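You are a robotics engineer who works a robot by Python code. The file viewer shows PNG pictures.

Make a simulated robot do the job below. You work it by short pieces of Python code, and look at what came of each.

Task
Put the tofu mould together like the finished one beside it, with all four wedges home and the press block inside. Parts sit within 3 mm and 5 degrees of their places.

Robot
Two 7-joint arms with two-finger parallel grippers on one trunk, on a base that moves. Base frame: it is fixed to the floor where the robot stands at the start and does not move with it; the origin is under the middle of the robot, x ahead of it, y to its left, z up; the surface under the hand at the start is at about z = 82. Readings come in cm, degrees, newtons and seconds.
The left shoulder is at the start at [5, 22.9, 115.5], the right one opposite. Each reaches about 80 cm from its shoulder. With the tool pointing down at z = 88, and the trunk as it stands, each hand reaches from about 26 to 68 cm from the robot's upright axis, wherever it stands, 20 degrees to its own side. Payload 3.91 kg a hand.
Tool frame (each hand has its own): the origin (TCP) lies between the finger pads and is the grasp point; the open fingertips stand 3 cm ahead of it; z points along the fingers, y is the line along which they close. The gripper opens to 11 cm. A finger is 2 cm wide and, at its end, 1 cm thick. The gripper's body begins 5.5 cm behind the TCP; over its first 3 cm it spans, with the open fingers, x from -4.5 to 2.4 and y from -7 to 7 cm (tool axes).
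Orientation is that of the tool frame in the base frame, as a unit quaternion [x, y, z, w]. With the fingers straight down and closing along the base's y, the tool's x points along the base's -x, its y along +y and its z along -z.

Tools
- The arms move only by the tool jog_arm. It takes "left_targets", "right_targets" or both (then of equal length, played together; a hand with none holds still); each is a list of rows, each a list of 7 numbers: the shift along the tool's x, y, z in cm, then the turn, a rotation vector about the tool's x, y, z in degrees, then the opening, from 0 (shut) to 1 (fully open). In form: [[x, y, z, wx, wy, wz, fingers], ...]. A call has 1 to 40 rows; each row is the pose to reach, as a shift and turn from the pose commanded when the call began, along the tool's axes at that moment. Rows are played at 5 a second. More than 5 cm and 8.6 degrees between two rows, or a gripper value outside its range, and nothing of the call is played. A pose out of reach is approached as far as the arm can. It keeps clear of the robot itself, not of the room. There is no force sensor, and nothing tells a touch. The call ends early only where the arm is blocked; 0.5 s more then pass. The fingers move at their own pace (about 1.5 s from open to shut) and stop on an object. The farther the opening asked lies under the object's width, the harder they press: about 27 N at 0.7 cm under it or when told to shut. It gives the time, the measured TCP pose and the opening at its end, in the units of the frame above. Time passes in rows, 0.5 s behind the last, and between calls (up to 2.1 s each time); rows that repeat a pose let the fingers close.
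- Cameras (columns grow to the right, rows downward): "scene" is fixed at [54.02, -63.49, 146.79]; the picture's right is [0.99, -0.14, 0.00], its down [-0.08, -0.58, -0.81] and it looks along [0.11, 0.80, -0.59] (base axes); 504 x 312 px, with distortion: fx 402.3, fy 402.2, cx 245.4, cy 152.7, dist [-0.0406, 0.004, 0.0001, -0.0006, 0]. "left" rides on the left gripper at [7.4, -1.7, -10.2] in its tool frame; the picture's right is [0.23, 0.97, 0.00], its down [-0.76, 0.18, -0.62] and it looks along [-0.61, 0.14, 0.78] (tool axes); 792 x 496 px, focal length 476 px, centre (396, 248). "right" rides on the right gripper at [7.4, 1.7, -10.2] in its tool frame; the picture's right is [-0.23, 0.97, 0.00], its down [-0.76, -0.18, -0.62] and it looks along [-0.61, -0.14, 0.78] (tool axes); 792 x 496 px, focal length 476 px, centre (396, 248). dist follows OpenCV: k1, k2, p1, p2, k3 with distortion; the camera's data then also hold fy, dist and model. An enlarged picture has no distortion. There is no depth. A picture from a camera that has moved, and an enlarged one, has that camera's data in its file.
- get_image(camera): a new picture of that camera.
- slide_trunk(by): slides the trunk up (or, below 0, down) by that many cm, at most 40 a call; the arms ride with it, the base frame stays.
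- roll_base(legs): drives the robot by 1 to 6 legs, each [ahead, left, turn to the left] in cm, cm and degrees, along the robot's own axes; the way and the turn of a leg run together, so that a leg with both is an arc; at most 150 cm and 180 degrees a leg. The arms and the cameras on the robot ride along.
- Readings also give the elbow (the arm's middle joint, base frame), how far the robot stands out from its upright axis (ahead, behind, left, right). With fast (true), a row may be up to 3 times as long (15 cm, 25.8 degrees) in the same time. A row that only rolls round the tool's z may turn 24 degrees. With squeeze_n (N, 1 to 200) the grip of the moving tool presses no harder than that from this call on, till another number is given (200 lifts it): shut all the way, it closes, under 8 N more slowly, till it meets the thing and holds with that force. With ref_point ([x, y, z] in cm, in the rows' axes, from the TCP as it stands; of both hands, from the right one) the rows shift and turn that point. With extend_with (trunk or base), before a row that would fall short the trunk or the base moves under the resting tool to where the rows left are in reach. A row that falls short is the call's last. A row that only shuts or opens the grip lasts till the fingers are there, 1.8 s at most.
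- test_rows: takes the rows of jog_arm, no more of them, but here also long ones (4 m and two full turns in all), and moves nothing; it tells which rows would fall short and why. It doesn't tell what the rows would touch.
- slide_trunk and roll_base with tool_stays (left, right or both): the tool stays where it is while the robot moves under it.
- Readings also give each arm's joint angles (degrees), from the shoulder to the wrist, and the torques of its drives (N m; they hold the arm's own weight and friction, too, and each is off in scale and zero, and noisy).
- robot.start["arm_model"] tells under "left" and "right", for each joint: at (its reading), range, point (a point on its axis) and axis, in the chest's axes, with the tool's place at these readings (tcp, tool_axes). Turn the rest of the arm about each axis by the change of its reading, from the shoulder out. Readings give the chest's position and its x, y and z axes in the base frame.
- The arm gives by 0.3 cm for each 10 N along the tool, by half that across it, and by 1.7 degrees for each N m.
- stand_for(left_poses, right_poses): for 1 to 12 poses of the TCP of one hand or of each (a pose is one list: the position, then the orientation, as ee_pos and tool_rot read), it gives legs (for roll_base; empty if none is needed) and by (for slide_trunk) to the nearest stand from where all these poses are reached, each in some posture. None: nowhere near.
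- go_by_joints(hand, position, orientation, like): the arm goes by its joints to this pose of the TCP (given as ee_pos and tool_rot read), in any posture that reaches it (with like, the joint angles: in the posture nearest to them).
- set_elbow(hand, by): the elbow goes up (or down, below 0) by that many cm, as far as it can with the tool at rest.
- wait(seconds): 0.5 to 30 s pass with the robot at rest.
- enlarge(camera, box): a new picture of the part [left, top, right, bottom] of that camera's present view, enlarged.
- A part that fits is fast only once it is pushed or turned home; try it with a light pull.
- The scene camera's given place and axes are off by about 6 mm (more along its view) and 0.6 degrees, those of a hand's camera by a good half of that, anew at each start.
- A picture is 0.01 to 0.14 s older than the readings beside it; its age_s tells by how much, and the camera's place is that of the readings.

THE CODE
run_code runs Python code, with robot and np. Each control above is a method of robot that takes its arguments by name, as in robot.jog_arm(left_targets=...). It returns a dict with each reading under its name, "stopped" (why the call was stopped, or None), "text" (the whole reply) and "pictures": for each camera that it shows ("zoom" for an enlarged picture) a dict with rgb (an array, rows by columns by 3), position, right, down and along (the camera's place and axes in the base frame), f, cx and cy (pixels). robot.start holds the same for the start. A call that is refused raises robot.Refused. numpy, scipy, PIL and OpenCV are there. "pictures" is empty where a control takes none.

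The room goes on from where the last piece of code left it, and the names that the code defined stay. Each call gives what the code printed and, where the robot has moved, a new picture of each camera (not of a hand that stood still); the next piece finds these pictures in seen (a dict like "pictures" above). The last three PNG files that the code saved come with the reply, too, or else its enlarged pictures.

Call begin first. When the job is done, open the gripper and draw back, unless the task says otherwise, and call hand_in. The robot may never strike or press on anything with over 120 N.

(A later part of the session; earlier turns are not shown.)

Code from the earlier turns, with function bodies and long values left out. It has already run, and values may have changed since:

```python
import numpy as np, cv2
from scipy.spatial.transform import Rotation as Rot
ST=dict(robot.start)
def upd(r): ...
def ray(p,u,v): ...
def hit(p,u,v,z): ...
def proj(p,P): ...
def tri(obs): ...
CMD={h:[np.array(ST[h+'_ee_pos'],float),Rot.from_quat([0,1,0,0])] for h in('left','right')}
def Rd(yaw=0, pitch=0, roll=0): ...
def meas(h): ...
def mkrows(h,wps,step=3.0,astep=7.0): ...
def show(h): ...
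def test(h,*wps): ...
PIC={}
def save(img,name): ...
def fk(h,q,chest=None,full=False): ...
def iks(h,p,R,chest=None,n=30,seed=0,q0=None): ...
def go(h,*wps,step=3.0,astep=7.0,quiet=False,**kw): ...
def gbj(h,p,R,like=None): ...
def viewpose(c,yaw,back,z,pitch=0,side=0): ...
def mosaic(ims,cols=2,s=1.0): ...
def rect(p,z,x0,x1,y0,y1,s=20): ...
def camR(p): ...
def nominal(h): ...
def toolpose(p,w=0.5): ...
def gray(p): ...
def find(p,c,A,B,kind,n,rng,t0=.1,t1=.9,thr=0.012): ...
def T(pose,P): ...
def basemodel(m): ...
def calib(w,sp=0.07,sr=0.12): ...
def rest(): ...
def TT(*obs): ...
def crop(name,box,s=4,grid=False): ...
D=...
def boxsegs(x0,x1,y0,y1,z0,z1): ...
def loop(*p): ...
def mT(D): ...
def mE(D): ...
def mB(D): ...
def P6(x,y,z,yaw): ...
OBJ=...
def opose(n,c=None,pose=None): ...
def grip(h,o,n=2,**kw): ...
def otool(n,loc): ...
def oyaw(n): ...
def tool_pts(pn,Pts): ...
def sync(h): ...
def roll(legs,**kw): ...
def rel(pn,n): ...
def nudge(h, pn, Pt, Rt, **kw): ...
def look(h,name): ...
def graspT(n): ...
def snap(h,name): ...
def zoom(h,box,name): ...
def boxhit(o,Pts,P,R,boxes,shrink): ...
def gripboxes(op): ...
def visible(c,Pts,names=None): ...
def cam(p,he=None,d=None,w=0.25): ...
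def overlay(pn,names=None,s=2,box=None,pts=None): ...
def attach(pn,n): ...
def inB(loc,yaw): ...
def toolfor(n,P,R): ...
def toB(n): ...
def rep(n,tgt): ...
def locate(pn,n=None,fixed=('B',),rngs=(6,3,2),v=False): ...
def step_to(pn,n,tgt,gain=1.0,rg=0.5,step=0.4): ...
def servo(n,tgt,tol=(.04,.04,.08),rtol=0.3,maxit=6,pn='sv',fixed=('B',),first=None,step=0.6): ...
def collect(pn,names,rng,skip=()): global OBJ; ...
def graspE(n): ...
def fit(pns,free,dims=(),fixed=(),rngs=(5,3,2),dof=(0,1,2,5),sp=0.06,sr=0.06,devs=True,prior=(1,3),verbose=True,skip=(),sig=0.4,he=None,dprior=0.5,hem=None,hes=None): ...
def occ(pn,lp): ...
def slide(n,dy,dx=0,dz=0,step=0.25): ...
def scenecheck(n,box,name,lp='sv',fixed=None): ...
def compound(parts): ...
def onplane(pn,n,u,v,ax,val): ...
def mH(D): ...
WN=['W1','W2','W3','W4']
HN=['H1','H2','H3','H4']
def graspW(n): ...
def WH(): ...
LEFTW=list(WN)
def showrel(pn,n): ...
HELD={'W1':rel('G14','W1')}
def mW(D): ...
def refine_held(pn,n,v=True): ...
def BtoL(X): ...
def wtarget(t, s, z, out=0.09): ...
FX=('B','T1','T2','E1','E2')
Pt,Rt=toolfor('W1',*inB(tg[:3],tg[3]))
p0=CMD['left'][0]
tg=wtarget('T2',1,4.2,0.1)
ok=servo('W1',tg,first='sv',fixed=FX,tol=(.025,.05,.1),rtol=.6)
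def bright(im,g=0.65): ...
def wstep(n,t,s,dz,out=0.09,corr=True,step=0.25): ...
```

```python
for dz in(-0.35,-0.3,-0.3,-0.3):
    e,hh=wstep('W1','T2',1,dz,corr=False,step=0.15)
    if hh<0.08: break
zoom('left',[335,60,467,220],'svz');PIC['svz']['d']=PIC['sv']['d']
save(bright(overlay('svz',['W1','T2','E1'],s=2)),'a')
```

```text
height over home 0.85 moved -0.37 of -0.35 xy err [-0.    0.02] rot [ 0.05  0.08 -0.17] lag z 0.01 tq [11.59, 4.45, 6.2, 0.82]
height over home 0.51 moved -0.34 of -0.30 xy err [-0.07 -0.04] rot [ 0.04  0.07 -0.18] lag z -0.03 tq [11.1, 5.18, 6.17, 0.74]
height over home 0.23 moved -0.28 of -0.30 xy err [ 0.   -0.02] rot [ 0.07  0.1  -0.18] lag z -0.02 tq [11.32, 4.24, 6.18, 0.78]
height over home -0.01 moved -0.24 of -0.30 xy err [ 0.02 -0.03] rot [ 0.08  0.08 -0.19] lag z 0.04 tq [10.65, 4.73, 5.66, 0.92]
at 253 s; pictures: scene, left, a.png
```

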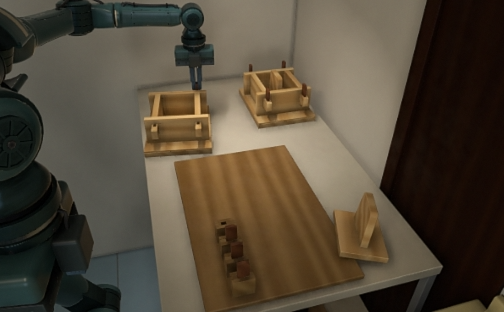

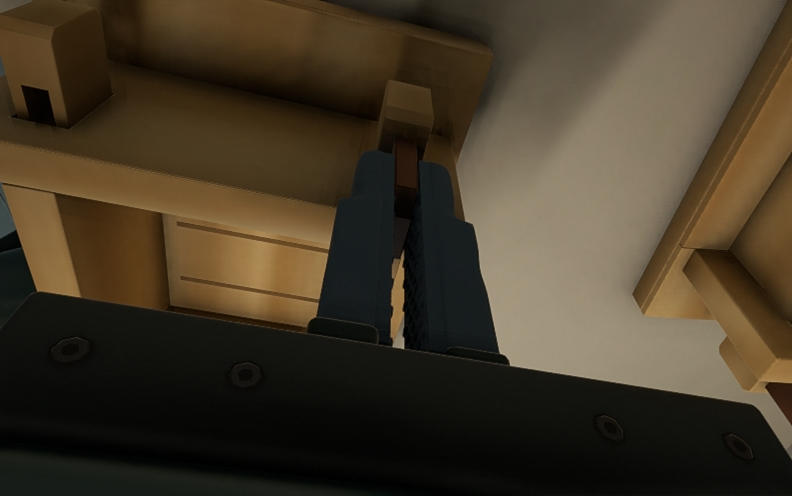

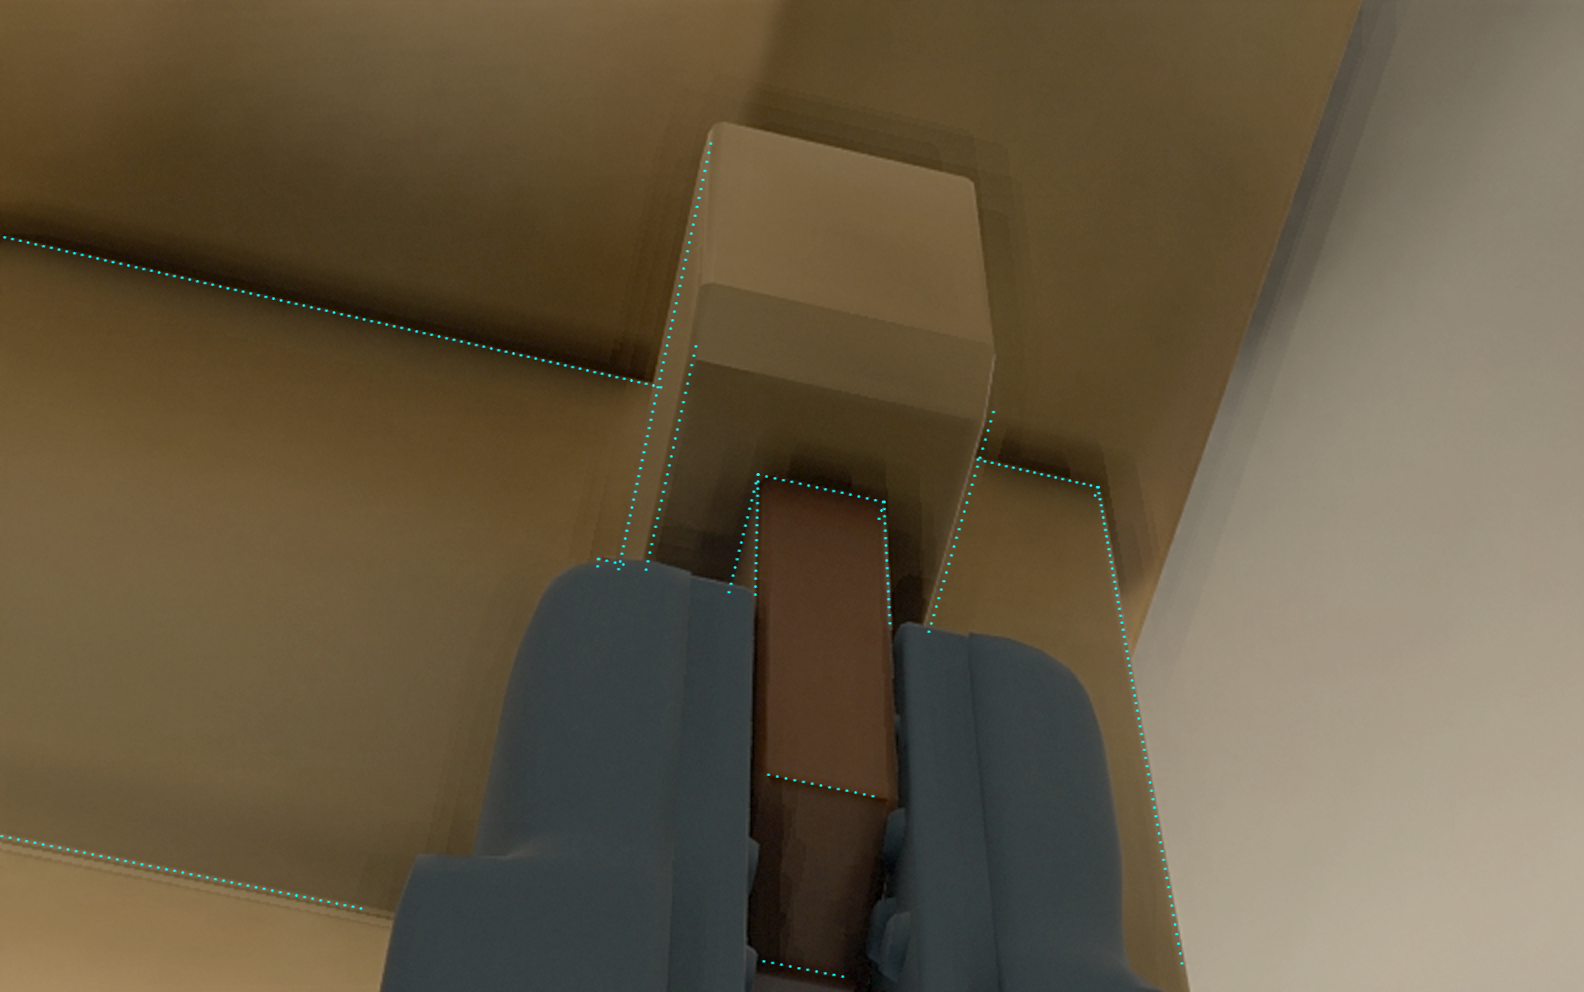

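```python
zoom('scene',[135,85,235,147],'S9a')
e,hh=wstep('W1','T2',1,-0.2,corr=False,step=0.1)
zoom('scene',[135,85,235,147],'S9b')
zoom('left',[335,60,467,220],'svz');PIC['svz']['d']=PIC['sv']['d']
save(bright(overlay('svz',['W1','T2','E1'],s=1)),'a')
save(mosaic([overlay('S9a',s=1.5),overlay('S9b',s=1.5)]),'b')
```

```text
height over home -0.03 moved -0.02 of -0.20 xy err [ 0.03 -0.03] rot [ 0.25 -0.01 -0.17] lag z 0.23 tq [8.76, 3.63, 4.49, 0.84]
at 254 s; pictures: scene, a.png, b.png
```

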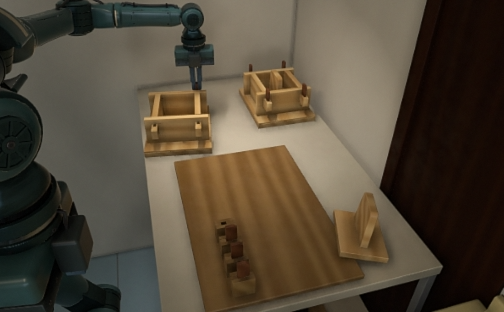

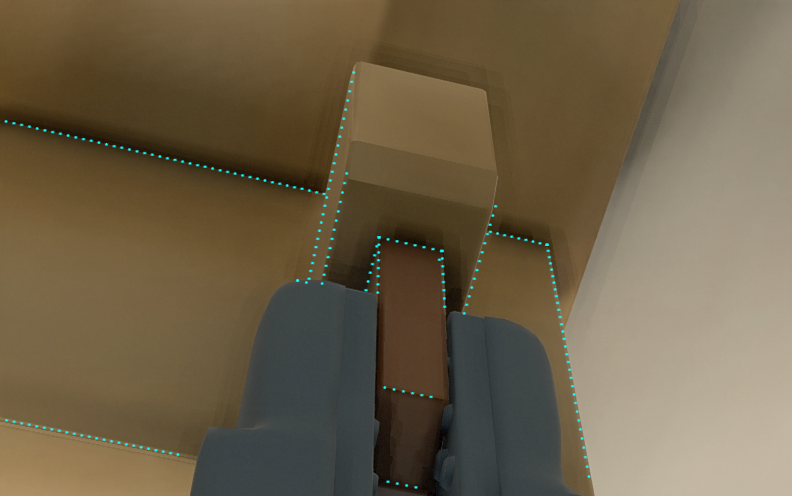

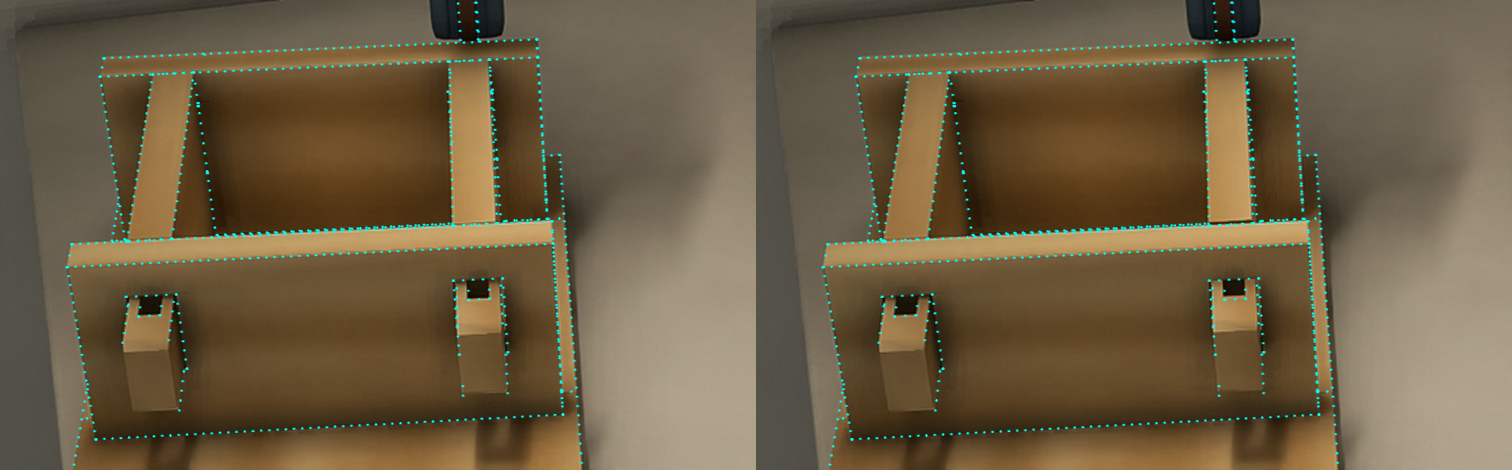

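```python
e,hh=wstep('W1','T2',1,0.22,corr=False,step=0.1)
zoom('left',[335,60,467,220],'z1');PIC['z1']['d']=PIC['sv']['d']; a=bright(overlay('z1',['W1','T2','E1'],s=1))
zoom('scene',[135,85,235,147],'S9a')
e,hh=wstep('W1','T2',1,0.22,corr=False,step=0.1)
zoom('left',[335,60,467,220],'z2');PIC['z2']['d']=PIC['sv']['d']; b=bright(overlay('z2',['W1','T2','E1'],s=1))
zoom('scene',[135,85,235,147],'S9b')
save(mosaic([a,b]),'a');save(mosaic([overlay('S9a',s=1.5),overlay('S9b',s=1.5)]),'b')
```

```text
height over home -0.02 moved 0.01 of 0.22 xy err [ 0.02 -0.04] rot [ 0.17  0.08 -0.21] lag z 0.02 tq [10.07, 4.28, 5.38, 0.66]
height over home 0.16 moved 0.18 of 0.22 xy err [-0.01  0.04] rot [ 0.04  0.14 -0.19] lag z -0.02 tq [11.48, 4.7, 6.25, 0.58]
at 257 s; pictures: scene, a.png, b.png
```

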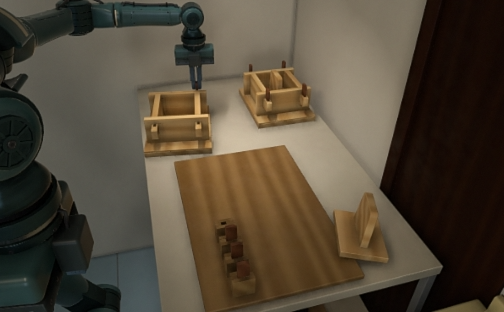

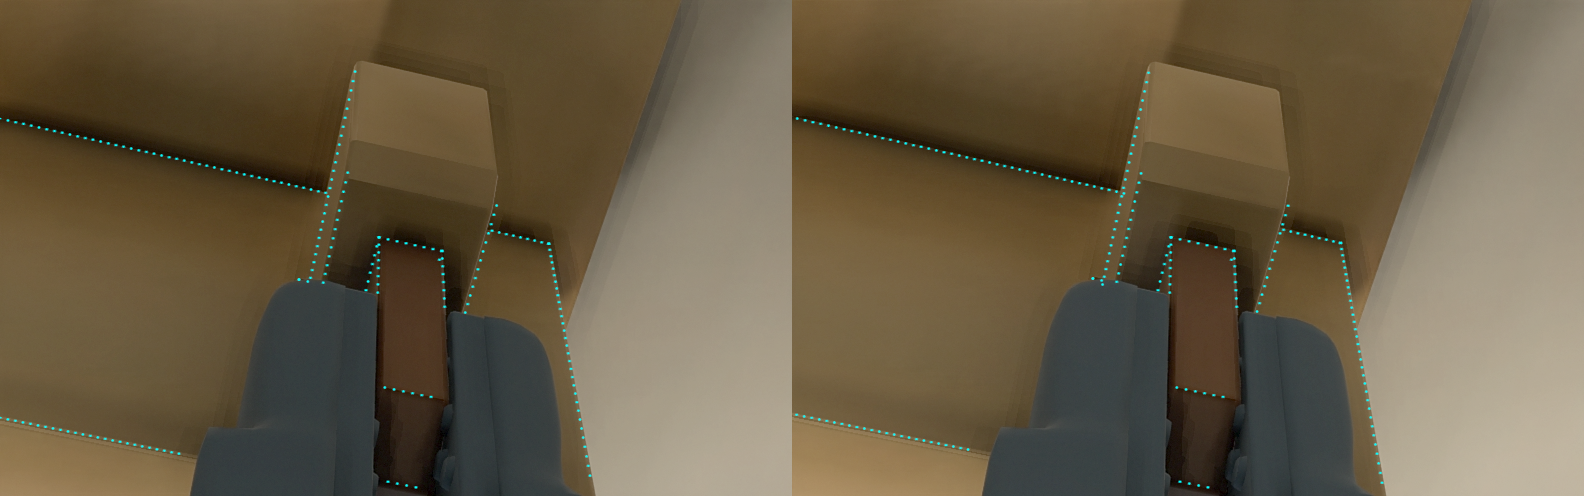

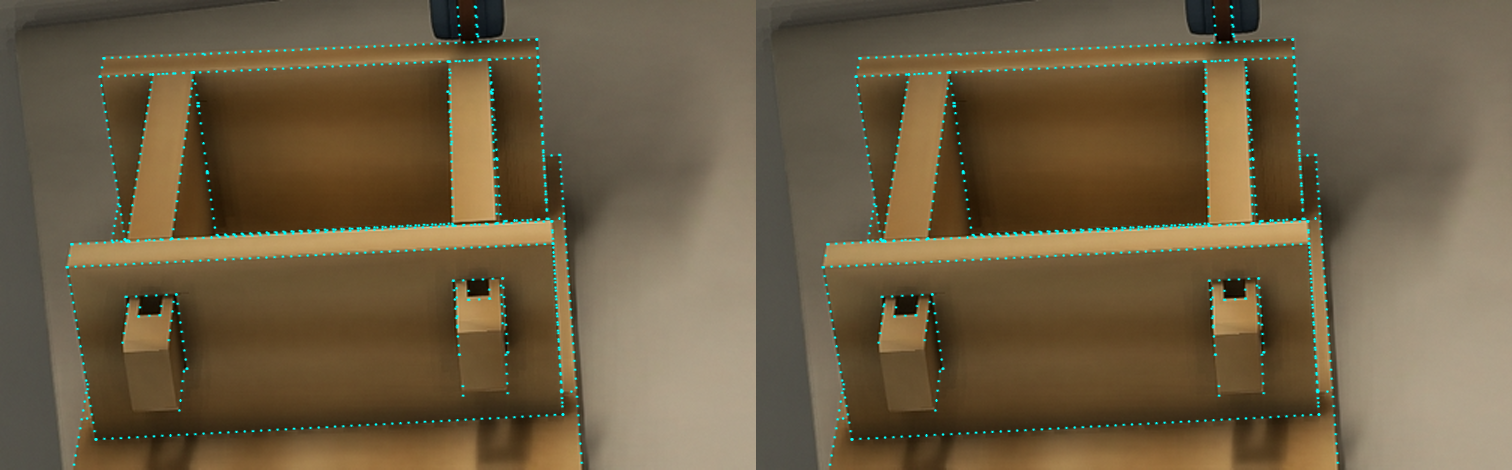

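```python
e,hh=wstep('W1','T2',1,-0.22,corr=True,step=0.1)
def wrelease(n):
    grip('left',0.09,1,quiet=True);grip('left',0.28,2,quiet=True)
    p0=CMD['left'][0]
    go('left',(p0+[0,0,3],None,None,1.0),(p0+[0,0,6],None,None,2.0),quiet=True)
    look('left','chk'); fit(['chk'],[],fixed=FX,rngs=(6,3,2),sp=0.12,sr=0.12,verbose=False)
wrelease('W1')
fit(['chk'],['W1'],rngs=(5,3,2),devs=False,dof=range(6),prior=(.1,1)); rep('W1',wtarget('T2',1,0))
save(bright(overlay('chk',s=2),.8),'a')
```

```text
height over home -0.01 moved -0.17 of -0.22 xy err [-0.01  0.03] rot [ 0.11  0.04 -0.21] lag z 0.03 tq [10.77, 4.7, 5.73, 0.87]
n 32 med px 0.19 inl 0.91 {}
  W1 [54.25 47.9  89.66] [-0.28 -0.2  89.42] moved [ 0.02  0.03  0.01  0.09 -0.32  0.77] sd [0.02 0.04 0.08 0.44 0.3  0.4 ]
W1 in base [5.81 8.27 5.95] err [0.03 0.07 0.  ] rot [ 0.21 -0.28  0.57]
at 262 s; pictures: scene, left, a.png
```

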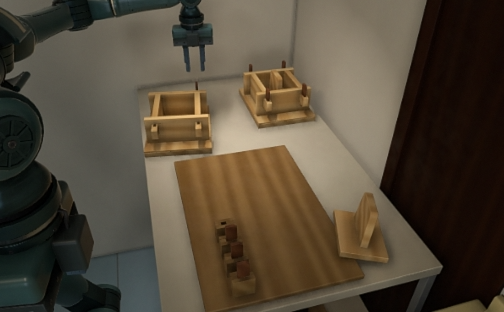

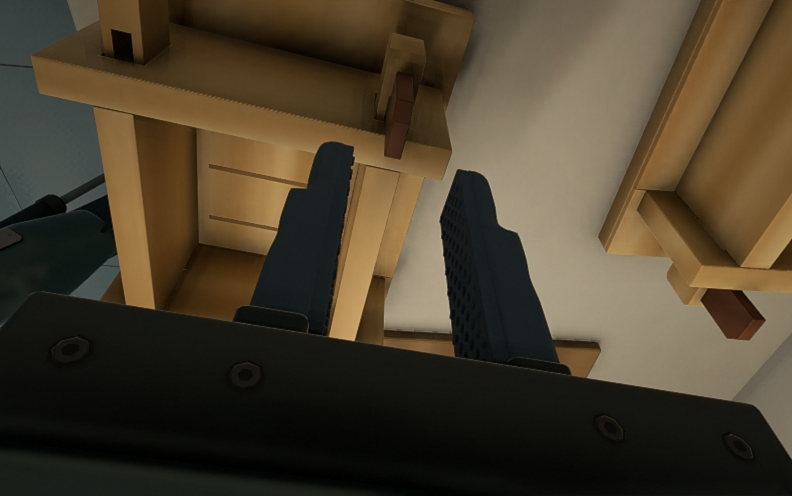

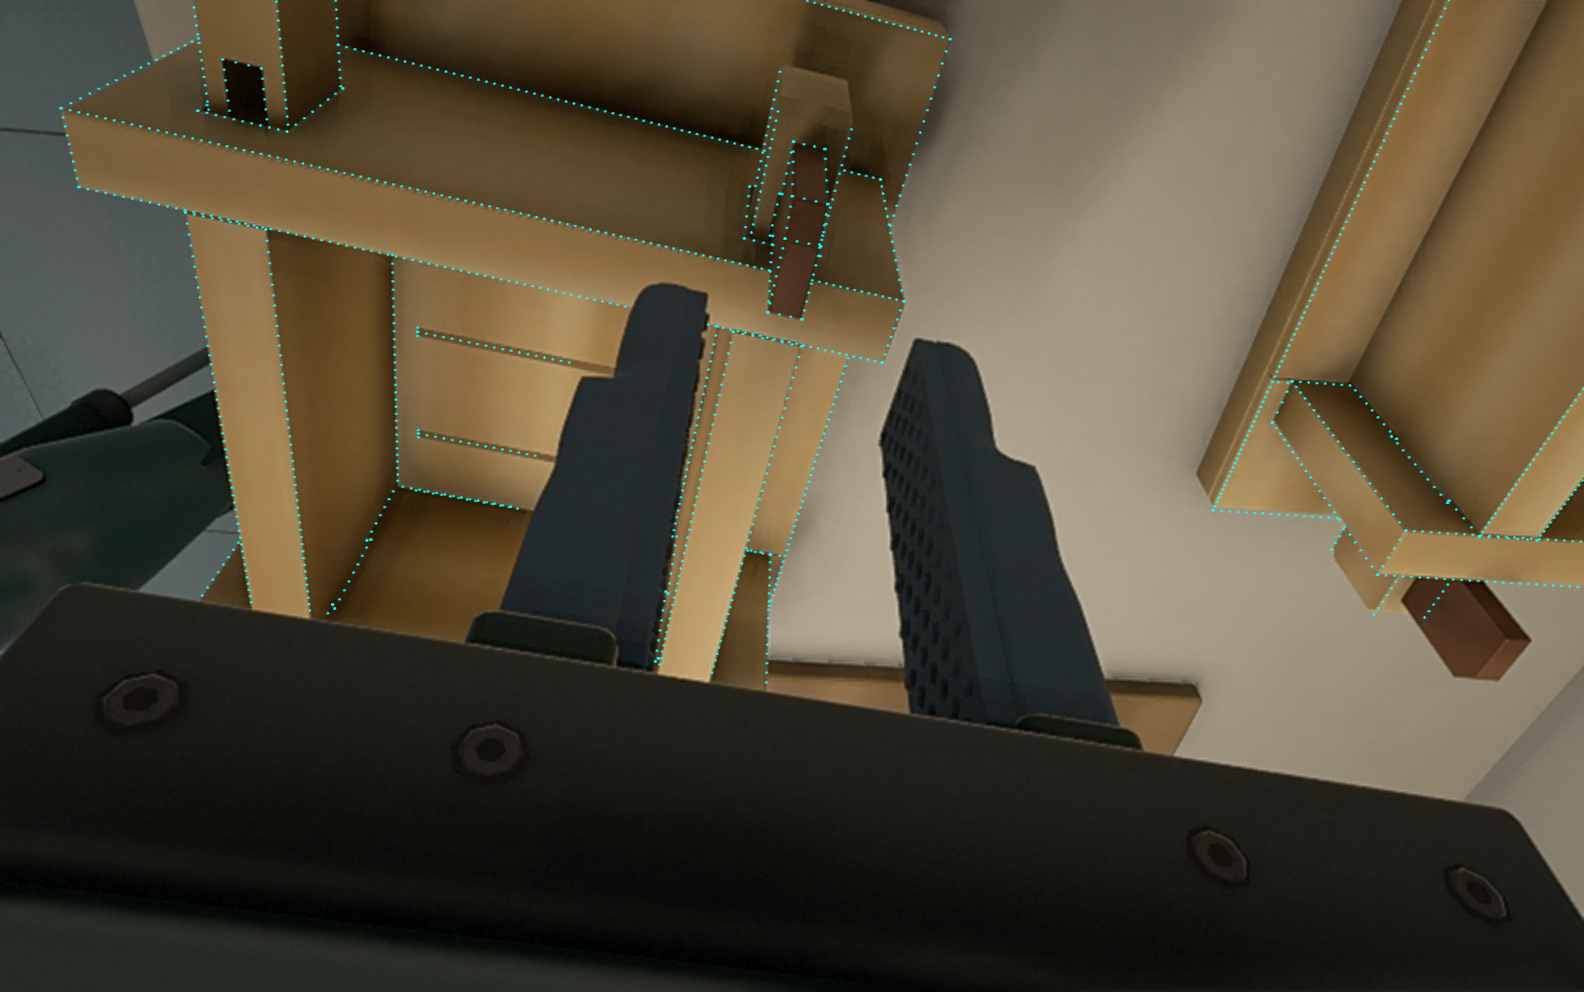

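```python
def wpick(n):
    Pg,Rg=graspW(n)
    go('left',(Pg+[0,0,9],Rg,0.28),step=3,quiet=True)
    look('left','g1'); fit(['g1'],[],fixed=WH(),rngs=(6,3,2),sp=0.1,sr=0.08,verbose=False)
    pc,Rc=nudge('left','g1',Pg,Rg)
    go('left',(pc+[0,0,3],Rc,None,2.0),(pc,Rc,None,1.0),quiet=True)
    look('left','g2'); fit(['g2'],[],fixed=WH(),rngs=(6,3,2),sp=0.1,sr=0.08,verbose=False); showrel('g2',n)
    p,R=rel('g2',n); assert np.all(abs(p-[-1.1,0.04,4.7])<0.35)
    if np.any(abs(p-[-1.1,0.04,4.7])>[.12,.06,.15]):
        go('left',(CMD['left'][0]+CMD['left'][1].apply(p-[-1.1,0.04,4.7]),),quiet=True)
    grip('left',0.12,1,quiet=True); grip('left',0.0,3)
    assert 0.4<ST['left_opening']<0.8
    look('left','g3'); fit(['g3'],[],fixed=WH(),rngs=(4,2),sp=0.1,sr=0.08,verbose=False); showrel('g3',n)
    p,R=rel('g3',n); p[1]=0.045
    HELD.clear(); HELD[n]=(p,R); LEFTW.remove(n)
    p0=CMD['left'][0]
    go('left',(p0+[0,0,1],None,None,0.4),(p0+[0,0,5],None,None,0.8),(p0+[0,0,8],None,None,1.5),quiet=True)
    look('left','g4'); fit(['g4'],[],fixed=HN,rngs=(6,3,2),sp=0.1,sr=0.08,verbose=False); attach('g4',n)
    zoom('left',[340,60,500,260],'g4z');PIC['g4z']['d']=PIC['g4']['d']
    refine_held('g4z',n)
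    return bright(overlay('g4z',[n],s=2,box=[200,100,600,496]))
def whover(n,t,s,via=()):
    tg=wtarget(t,s,6.5,0.3)
    Pt,Rt=toolfor(n,*inB(tg[:3],tg[3])); p0=CMD['left'][0]
    go('left',([p0[0],p0[1],105],),quiet=True)
    for v in via: go('left',v,step=2.5,astep=7,quiet=True)
    go('left',([Pt[0],Pt[1],105],Rt),step=2.5,astep=7,quiet=True)
    go('left',(Pt,Rt),step=1.5)
    look('left','sv'); locate('sv',n,fixed=FX,v=True); rep(n,tg)
    servo(n,wtarget(t,s,4.7,0.15),first='sv',fixed=FX,maxit=1)
    ok=servo(n,wtarget(t,s,4.2,0.1),first='sv',fixed=FX,tol=(.025,.05,.1),rtol=.6); print(ok)
    zoom('left',[335,60,467,180],'svz');PIC['svz']['d']=PIC['sv']['d']
    return bright(overlay('svz',[n,t,'E1','E2'],s=2,box=[200,100,600,496]))
go('left',(CMD['left'][0]+[0,0,3],),quiet=True)
a=wpick('W2')
b=whover('W2','T1',1)
save(mosaic([a,b]),'a')
```

```text
W2 in tool [-0.92  0.16  4.58] [-0.13  0.08 -0.41]
left t 271.8 pos [58.9  -9.14 91.74] err [-0.16  0.04 -0.08] rot err [ 0.1  -0.27 -0.12] open 0.6 elb [44.78, 17.47, 111.17] J [75.1, 6.4, -83.5, 73.4, 74.2, -90.2, -106.6] chest 119.06
W2 in tool [-1.11  0.01  4.67] [ 0.08 -0.26 -0.35]
n 74 med px 0.24 inl 0.77 {}
  W2 [57.7  -9.38 95.05] [ 0.01 -0.05  7.9 ] moved [-0.02 -0.   -0.03 -0.02 -0.09  0.05] sd [0.02 0.01 0.03 0.08 0.06 0.19]
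W2 in tool [-1.12  0.05  4.7 ] [ 0.05 -0.18 -0.41]
left t 282.7 pos [ 42.6   49.56 100.8 ] err [-0.    0.05 -0.06] rot err [-0.02 -0.11  0.06] open 0.6 elb [12.51, 47.12, 120.0] J [72.0, 97.9, -72.1, 96.4, 92.3, -89.6, -92.9] chest 118.62
n 190 med px 0.23 inl 0.91 {}
  dev sv [ 0.03  0.14 -0.03 -0.04 -0.11 -0.  ]
W2 in base [-5.93  8.54 12.47] err [-0.09  0.06  0.02] rot [-0.1  -0.17 -0.03]
W2 in base [-5.92  8.31 10.56] err [-0.09 -0.02 -0.09] rot [-0.06 -0.1  -0.01]
W2 in base [-5.78  8.31 10.17] err [0.05 0.03 0.02] rot [-0.09 -0.16 -0.02]
W2 in base [-5.91  8.21 10.17] err [-0.08 -0.06  0.02] rot [ 0.    0.31 -0.02]
W2 in base [-5.78  8.3  10.17] err [0.05 0.02 0.02] rot [-0.05 -0.16 -0.02]
W2 in base [-5.78  8.3  10.17] err [0.05 0.03 0.02] rot [-0.04 -0.15 -0.01]
W2 in base [-5.84  8.25 10.16] err [-0.01 -0.02  0.01] rot [ 0.01  0.29 -0.02]
True
at 290 s; pictures: scene, left, a.png
```

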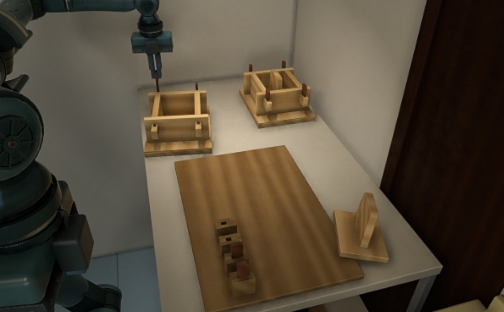

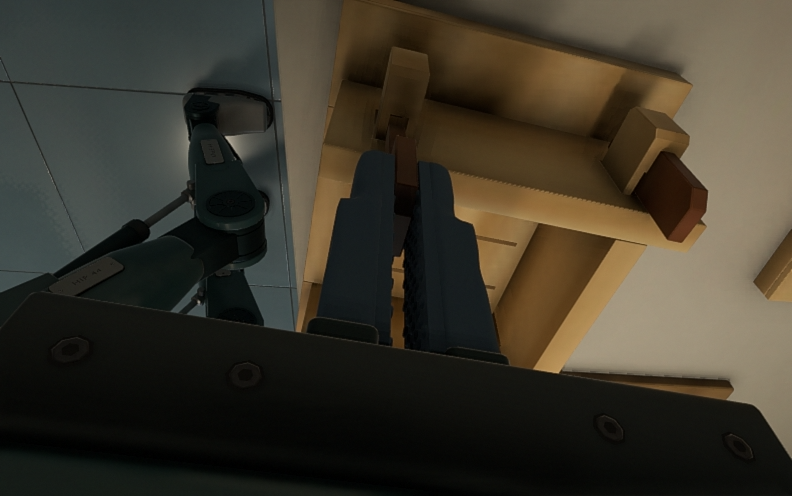

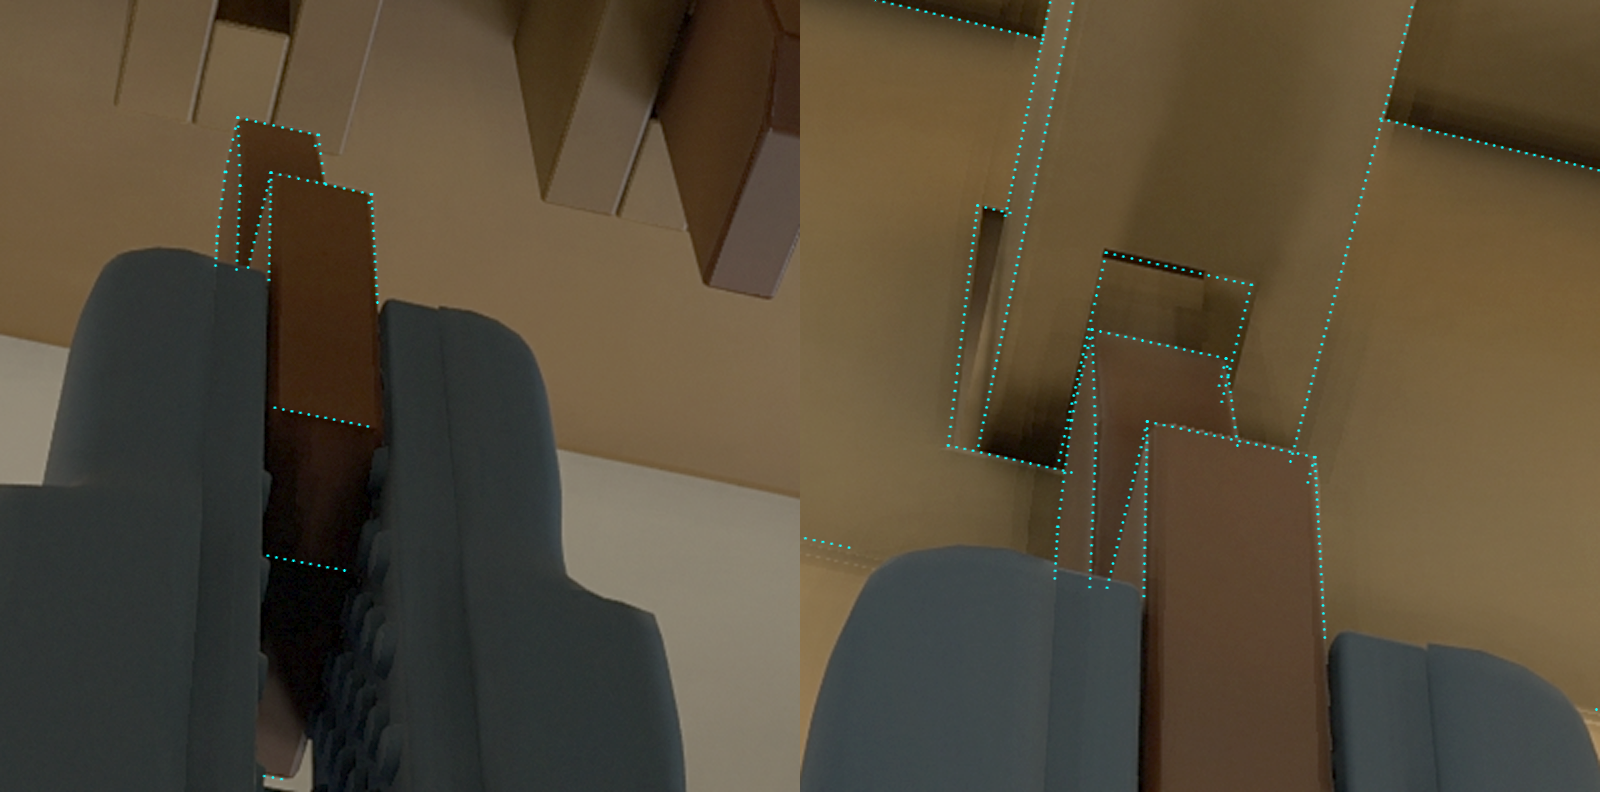

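```python
def winsert(n,t,s):
    for dz in(-0.45,-0.8,-1.0,-1.0):
        e,hh=wstep(n,t,s,dz,corr=(dz!=-0.45))
        if e>0.18: print('resistance'); return False
    e,hh=wstep(n,t,s,-(hh-0.3),corr=True,step=0.2)
    if e>0.18: print('resistance'); return False
    e,hh=wstep(n,t,s,-(hh+0.08),corr=False,step=0.12)
    return abs(hh)<0.1
ok=winsert('W2','T1',1)
zoom('left',[335,60,467,220],'svz');PIC['svz']['d']=PIC['sv']['d']
save(bright(overlay('svz',['W2','T1','E1'],s=1.5)),'a'); print(ok)
```

```text
height over home 3.75 moved -0.46 of -0.45 xy err [-0.01 -0.02] rot [ 0.    0.32 -0.03] lag z 0.01 tq [5.9, 4.85, 6.71, -0.08]
height over home 2.93 moved -0.83 of -0.80 xy err [-0.06  0.  ] rot [-0.02  0.33 -0.09] lag z -0.02 tq [5.78, 5.01, 6.59, -0.09]
height over home 1.88 moved -1.05 of -1.00 xy err [0.02 0.04] rot [-0.06  0.3  -0.11] lag z -0.06 tq [6.15, 5.14, 6.67, 0.06]
height over home 0.98 moved -0.90 of -1.00 xy err [ 0.04 -0.07] rot [-0.05  0.26 -0.11] lag z 0.04 tq [5.35, 4.68, 6.39, -0.47]
height over home 0.16 moved -0.81 of -0.68 xy err [-0.03  0.03] rot [-0.06  0.32 -0.13] lag z -0.10 tq [5.92, 5.42, 6.59, -0.03]
height over home -0.02 moved -0.19 of -0.24 xy err [-0.01  0.05] rot [-0.18  0.29 -0.11] lag z -0.05 tq [5.69, 6.26, 6.5, -0.94]
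True
at 299 s; pictures: scene, left, a.png
```

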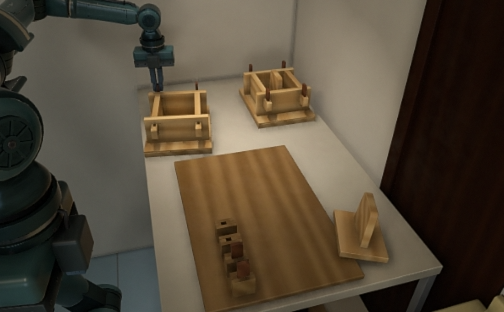

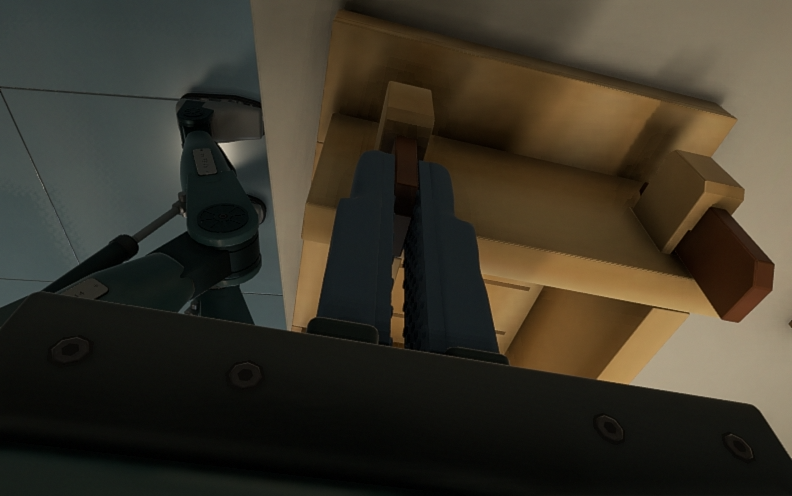

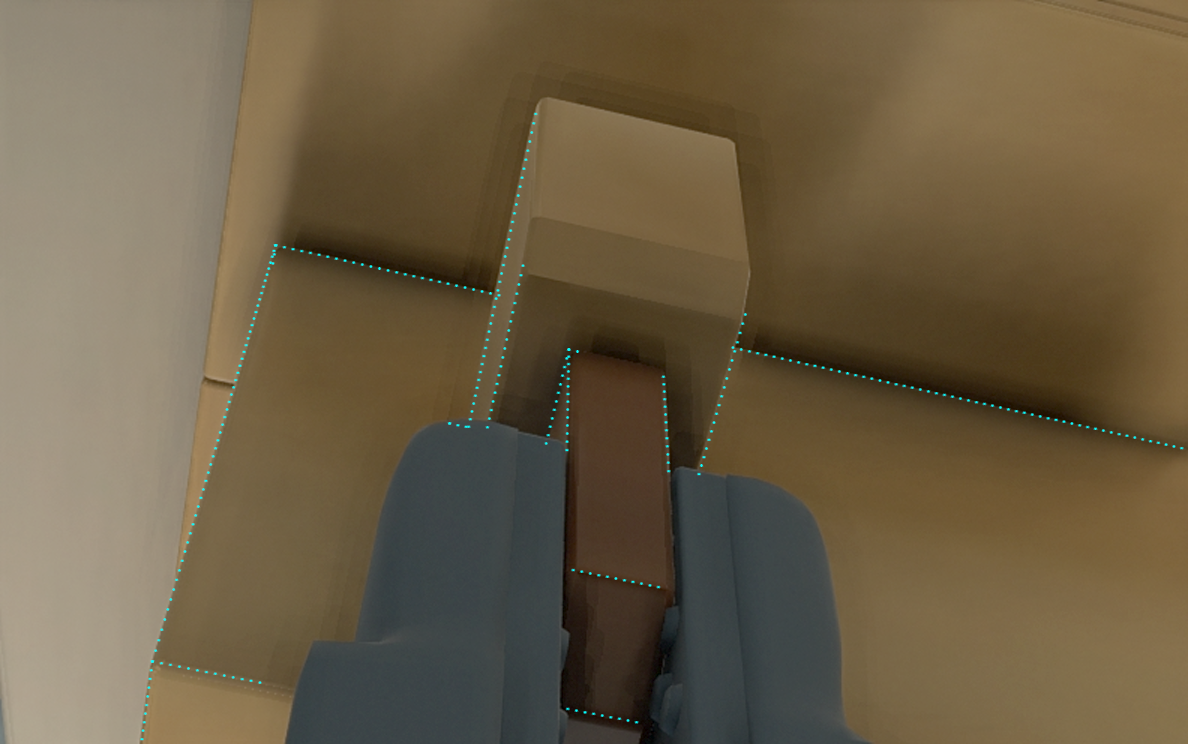

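```python
slide('W2',-0.09,dz=0.02)
look('left','sv'); locate('sv','W2',fixed=FX); rep('W2',wtarget('T1',1,0))
wrelease('W2')
fit(['chk'],['W2'],rngs=(5,3,2),devs=False,dof=range(6),prior=(.1,1)); rep('W2',wtarget('T1',1,0))
c0=bright(overlay('chk',s=1),.8)
go('left',(CMD['left'][0]+[0,0,3],),quiet=True)
go('left',([52,20,103],Rd(-130)),quiet=True)
a=wpick('W3')
save(mosaic([c0,a]),'a')
```

```text
W2 in base [-5.84  8.31  5.93] err [-0.01  0.04 -0.02] rot [-0.16  0.3  -0.09]
n 30 med px 0.16 inl 0.97 {}
  W2 [42.62 48.22 89.62] [ 0.05  0.27 89.06] moved [-0.    0.   -0.01 -0.12 -0.24  0.42] sd [0.01 0.04 0.08 0.96 0.35 0.39]
W2 in base [-5.83  8.3   5.92] err [ 0.01  0.03 -0.03] rot [-0.27  0.05  0.33]
W3 in tool [-1.01 -0.14  4.7 ] [-0.08  0.04  0.38]
left t 315.0 pos [ 59.7  -13.48  91.84] err [ 0.   -0.06  0.04] rot err [ 0.08  0.06 -0.01] open 0.62 elb [45.13, 12.72, 111.69] J [76.6, -2.4, -84.7, 62.6, 75.5, -88.9, -108.4] chest 118.85
W3 in tool [-1.18  0.05  4.7 ] [-0.03  0.02  0.37]
n 65 med px 0.21 inl 0.75 {}
  W3 [ 58.21 -13.65  95.2 ] [-0.16  0.09  7.15] moved [-0.03  0.01 -0.01 -0.16  0.09  0.24] sd [0.02 0.01 0.03 0.09 0.06 0.2 ]
W3 in tool [-1.21  0.04  4.71] [-0.18 -0.09  0.13]
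at 319 s; pictures: scene, left, a.png
```

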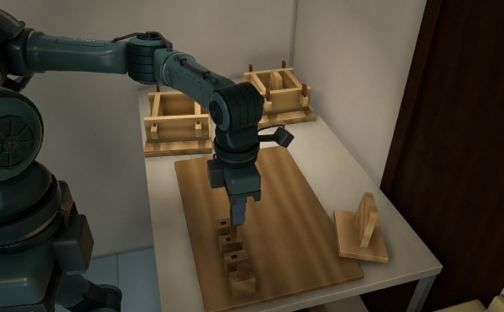

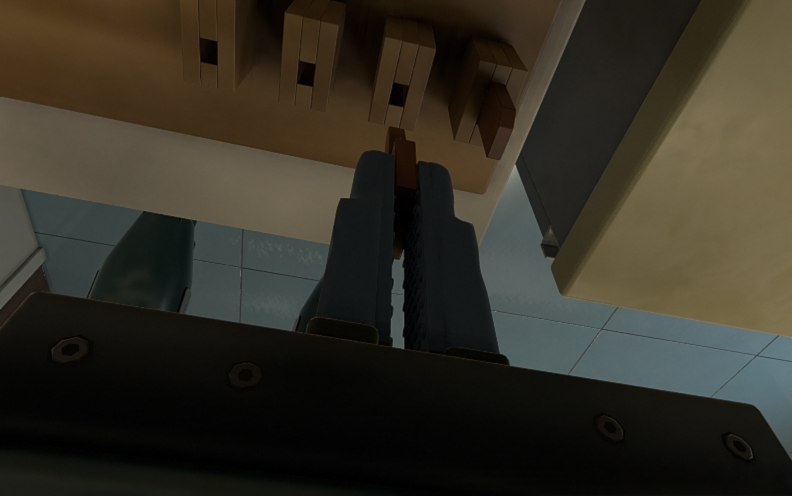

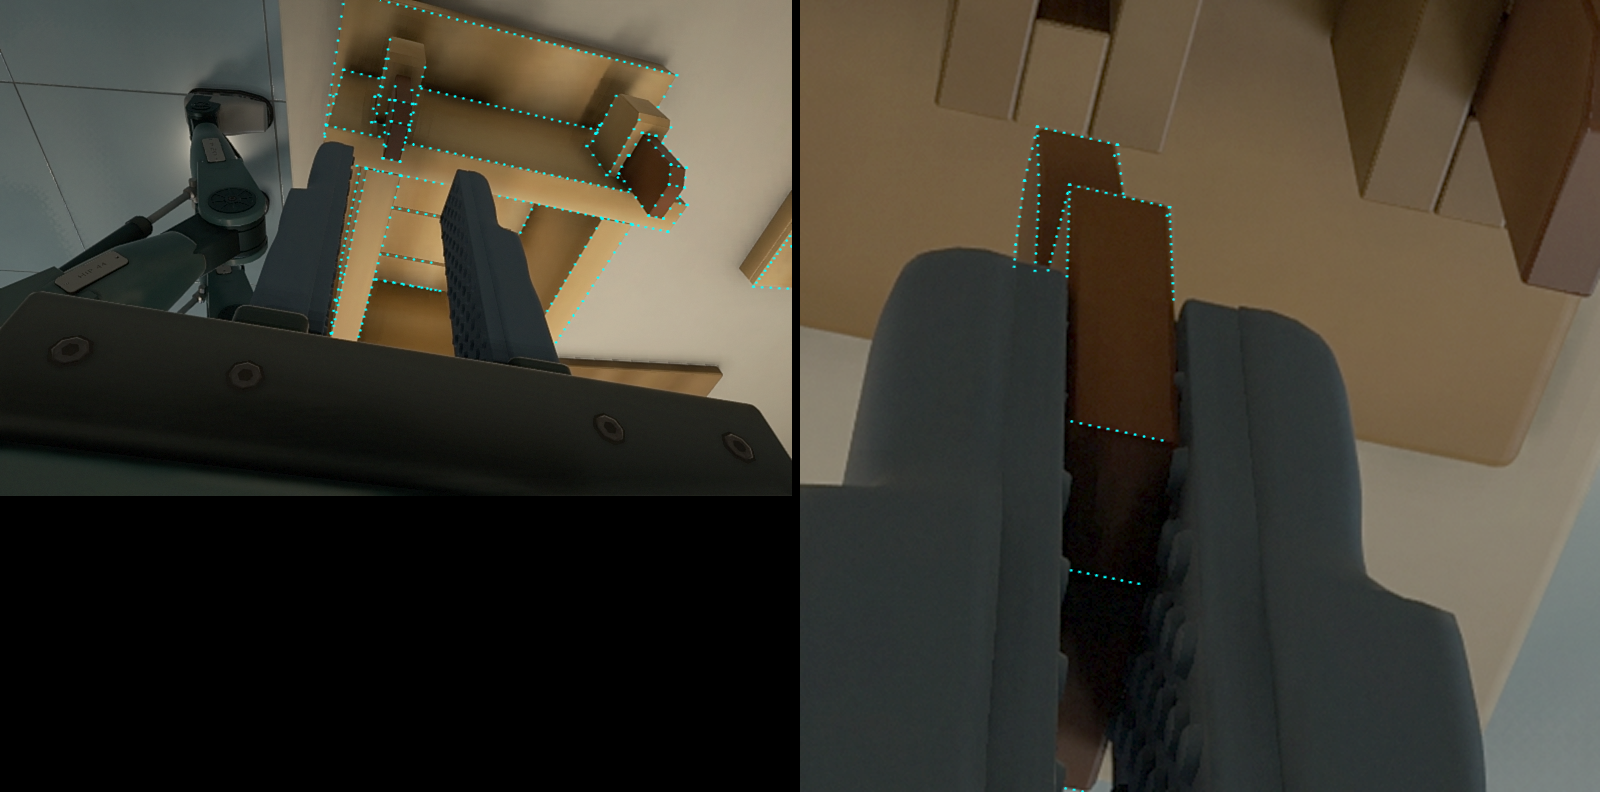

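```python
VIA=[([57,0,105],Rd(-80)),([55,16,105],Rd(10))]
b=whover('W3','T2',-1,via=VIA)
zoom('scene',[160,100,244,152],'S10')
save(mosaic([b,overlay('S10',s=1.6)]),'a')
```

```text
left t 329.4 pos [ 53.87  30.17 100.85] err [-0.02  0.21 -0.01] rot err [-0.07 -0.14 -0.11] open 0.62 elb [27.51, 44.05, 115.57] J [76.1, 68.7, -69.6, 102.0, 86.5, -98.0, 120.6] chest 118.02
n 216 med px 0.23 inl 0.9 {}
  dev sv [ 0.06  0.12 -0.09  0.12 -0.02 -0.05]
W3 in base [ 5.76 -8.11 12.37] err [-0.11  0.35 -0.07] rot [ 0.03 -0.02 -0.21]
W3 in base [ 5.94 -8.34 10.67] err [ 0.07 -0.03  0.03] rot [ 0.04 -0.03 -0.21]
W3 in base [ 5.8  -8.28 10.13] err [-0.07 -0.02 -0.01] rot [ 0.06 -0.07  0.27]
W3 in base [ 5.92 -8.19 10.14] err [0.05 0.07 0.  ] rot [ 0.03 -0.11  0.27]
W3 in base [ 5.92 -8.29 10.13] err [ 0.05 -0.03 -0.01] rot [ 0.03 -0.06 -0.22]
W3 in base [ 5.81 -8.28 10.12] err [-0.06 -0.02 -0.02] rot [ 0.05 -0.09 -0.22]
W3 in base [ 5.91 -8.29 10.12] err [ 0.04 -0.03 -0.02] rot [ 0.07 -0.05  0.26]
W3 in base [ 5.9  -8.29 10.12] err [ 0.04 -0.03 -0.02] rot [ 0.07 -0.05  0.25]
False
at 337 s; pictures: scene, left, a.png
```

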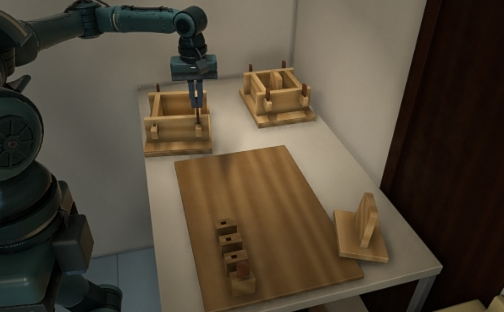

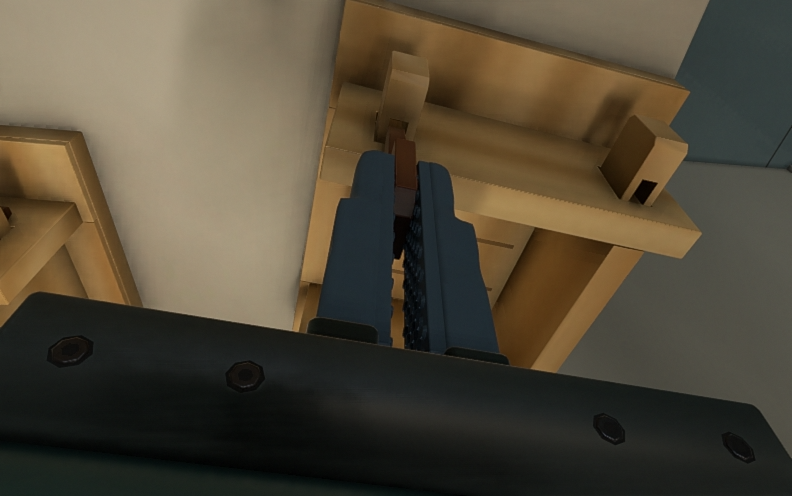

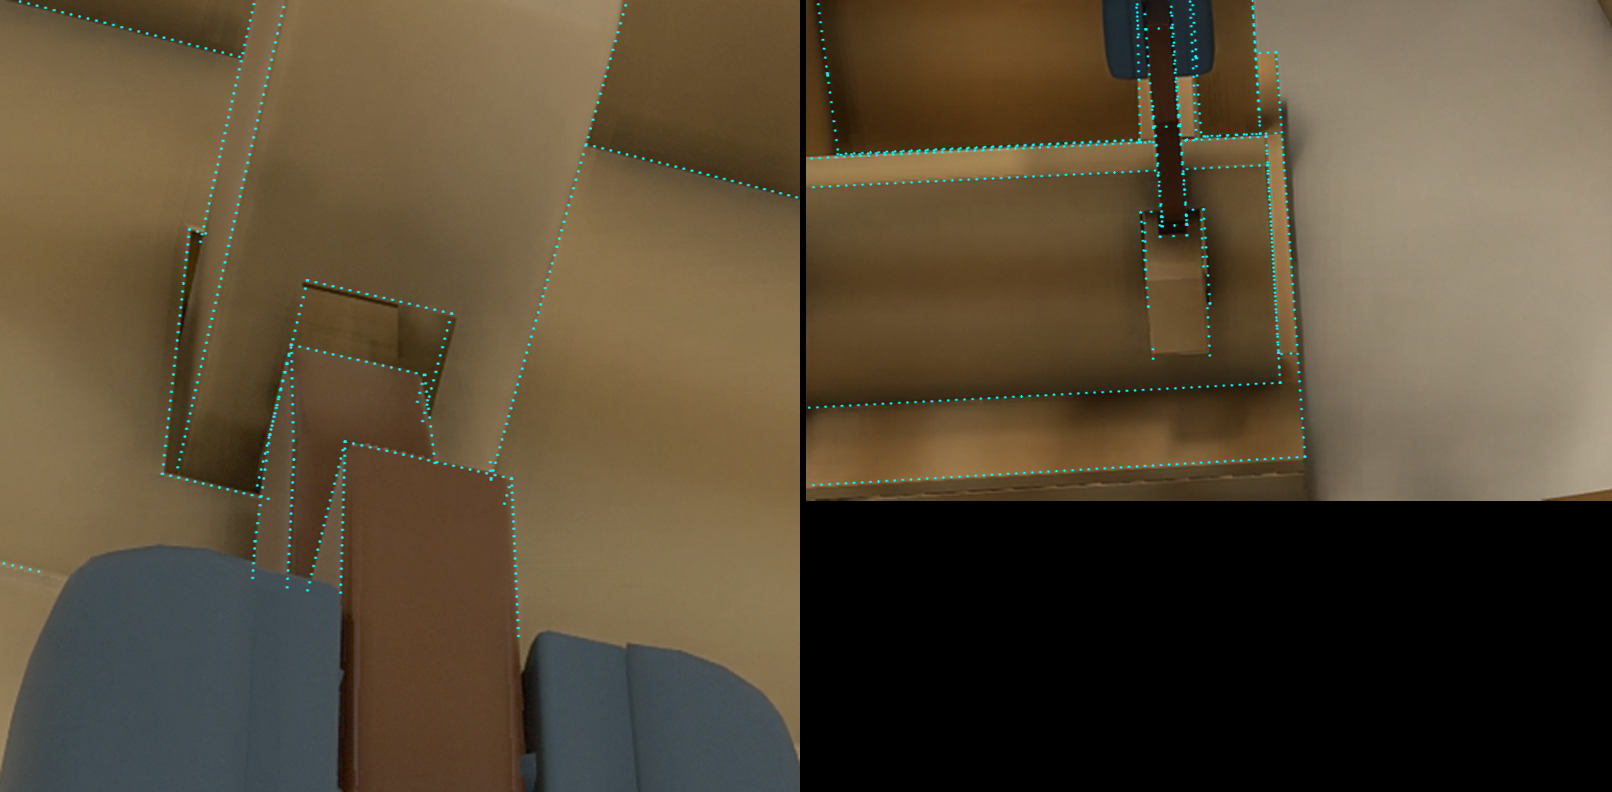

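```python
def tiperr(n,t,s,z=4.2,out=0.1):
    tg=wtarget(t,s,z,out); tip=BtoL(otool(n,[0.5,0,-4])); return np.array([tip[0]-tg[0],tip[1]-(tg[1]+s*.5),tip[2]+4-tg[2]])
def wcentre(n,t,s,maxit=8):
    for i in range(maxit):
        e=tiperr(n,t,s); print('tip err',e.round(3))
        if abs(e[0])<0.027 and abs(e[1])<0.1 and -0.12<e[2]<0.15: return True
        d=OBJ['B'][1][1].apply(-e*[0.7,0.7,0.7]); p0=CMD['left'][0]
        go('left',(p0+d+[0,0,0.8],None,None,0.4),(p0+d,None,None,0.3),quiet=True)
        look('left','sv'); locate('sv',n,fixed=FX)
    return False
ok=wcentre('W3','T2',-1)
if ok: ok=winsert('W3','T2',-1)
print(ok)
zoom('scene',[160,100,244,152],'S10');save(overlay('S10',s=2),'a')
```

```text
tip err [ 0.04 -0.03 -0.02]
tip err [-0.15 -0.01 -0.02]
tip err [ 0.04 -0.02  0.03]
tip err [ 0.04  0.09 -0.  ]
tip err [ 0.   -0.06  0.06]
height over home 3.81 moved -0.45 of -0.45 xy err [ 0.01 -0.08] rot [ 0.06 -0.02  0.26] lag z -0.04 tq [12.15, 2.52, 6.64, 0.99]
height over home 2.97 moved -0.84 of -0.80 xy err [-0.08 -0.04] rot [ 0.05 -0.06  0.24] lag z -0.08 tq [12.29, 2.56, 6.64, 0.99]
height over home 1.99 moved -0.98 of -1.00 xy err [0.07 0.04] rot [ 0.08 -0.07  0.19] lag z -0.07 tq [12.1, 3.23, 6.73, 1.15]
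height over home 1.02 moved -0.97 of -1.00 xy err [-0.05  0.03] rot [ 0.03 -0.04  0.3 ] lag z -0.04 tq [12.05, 3.41, 6.66, 1.14]
height over home 0.31 moved -0.71 of -0.72 xy err [0.04 0.02] rot [ 0.06 -0.11  0.24] lag z -0.03 tq [11.79, 3.58, 6.7, 1.43]
height over home -0.11 moved -0.43 of -0.39 xy err [0.01 0.01] rot [ 0.22 -0.03  0.29] lag z -0.06 tq [12.09, 2.02, 6.47, 1.87]
False
at 355 s; pictures: scene, left, a.png
```

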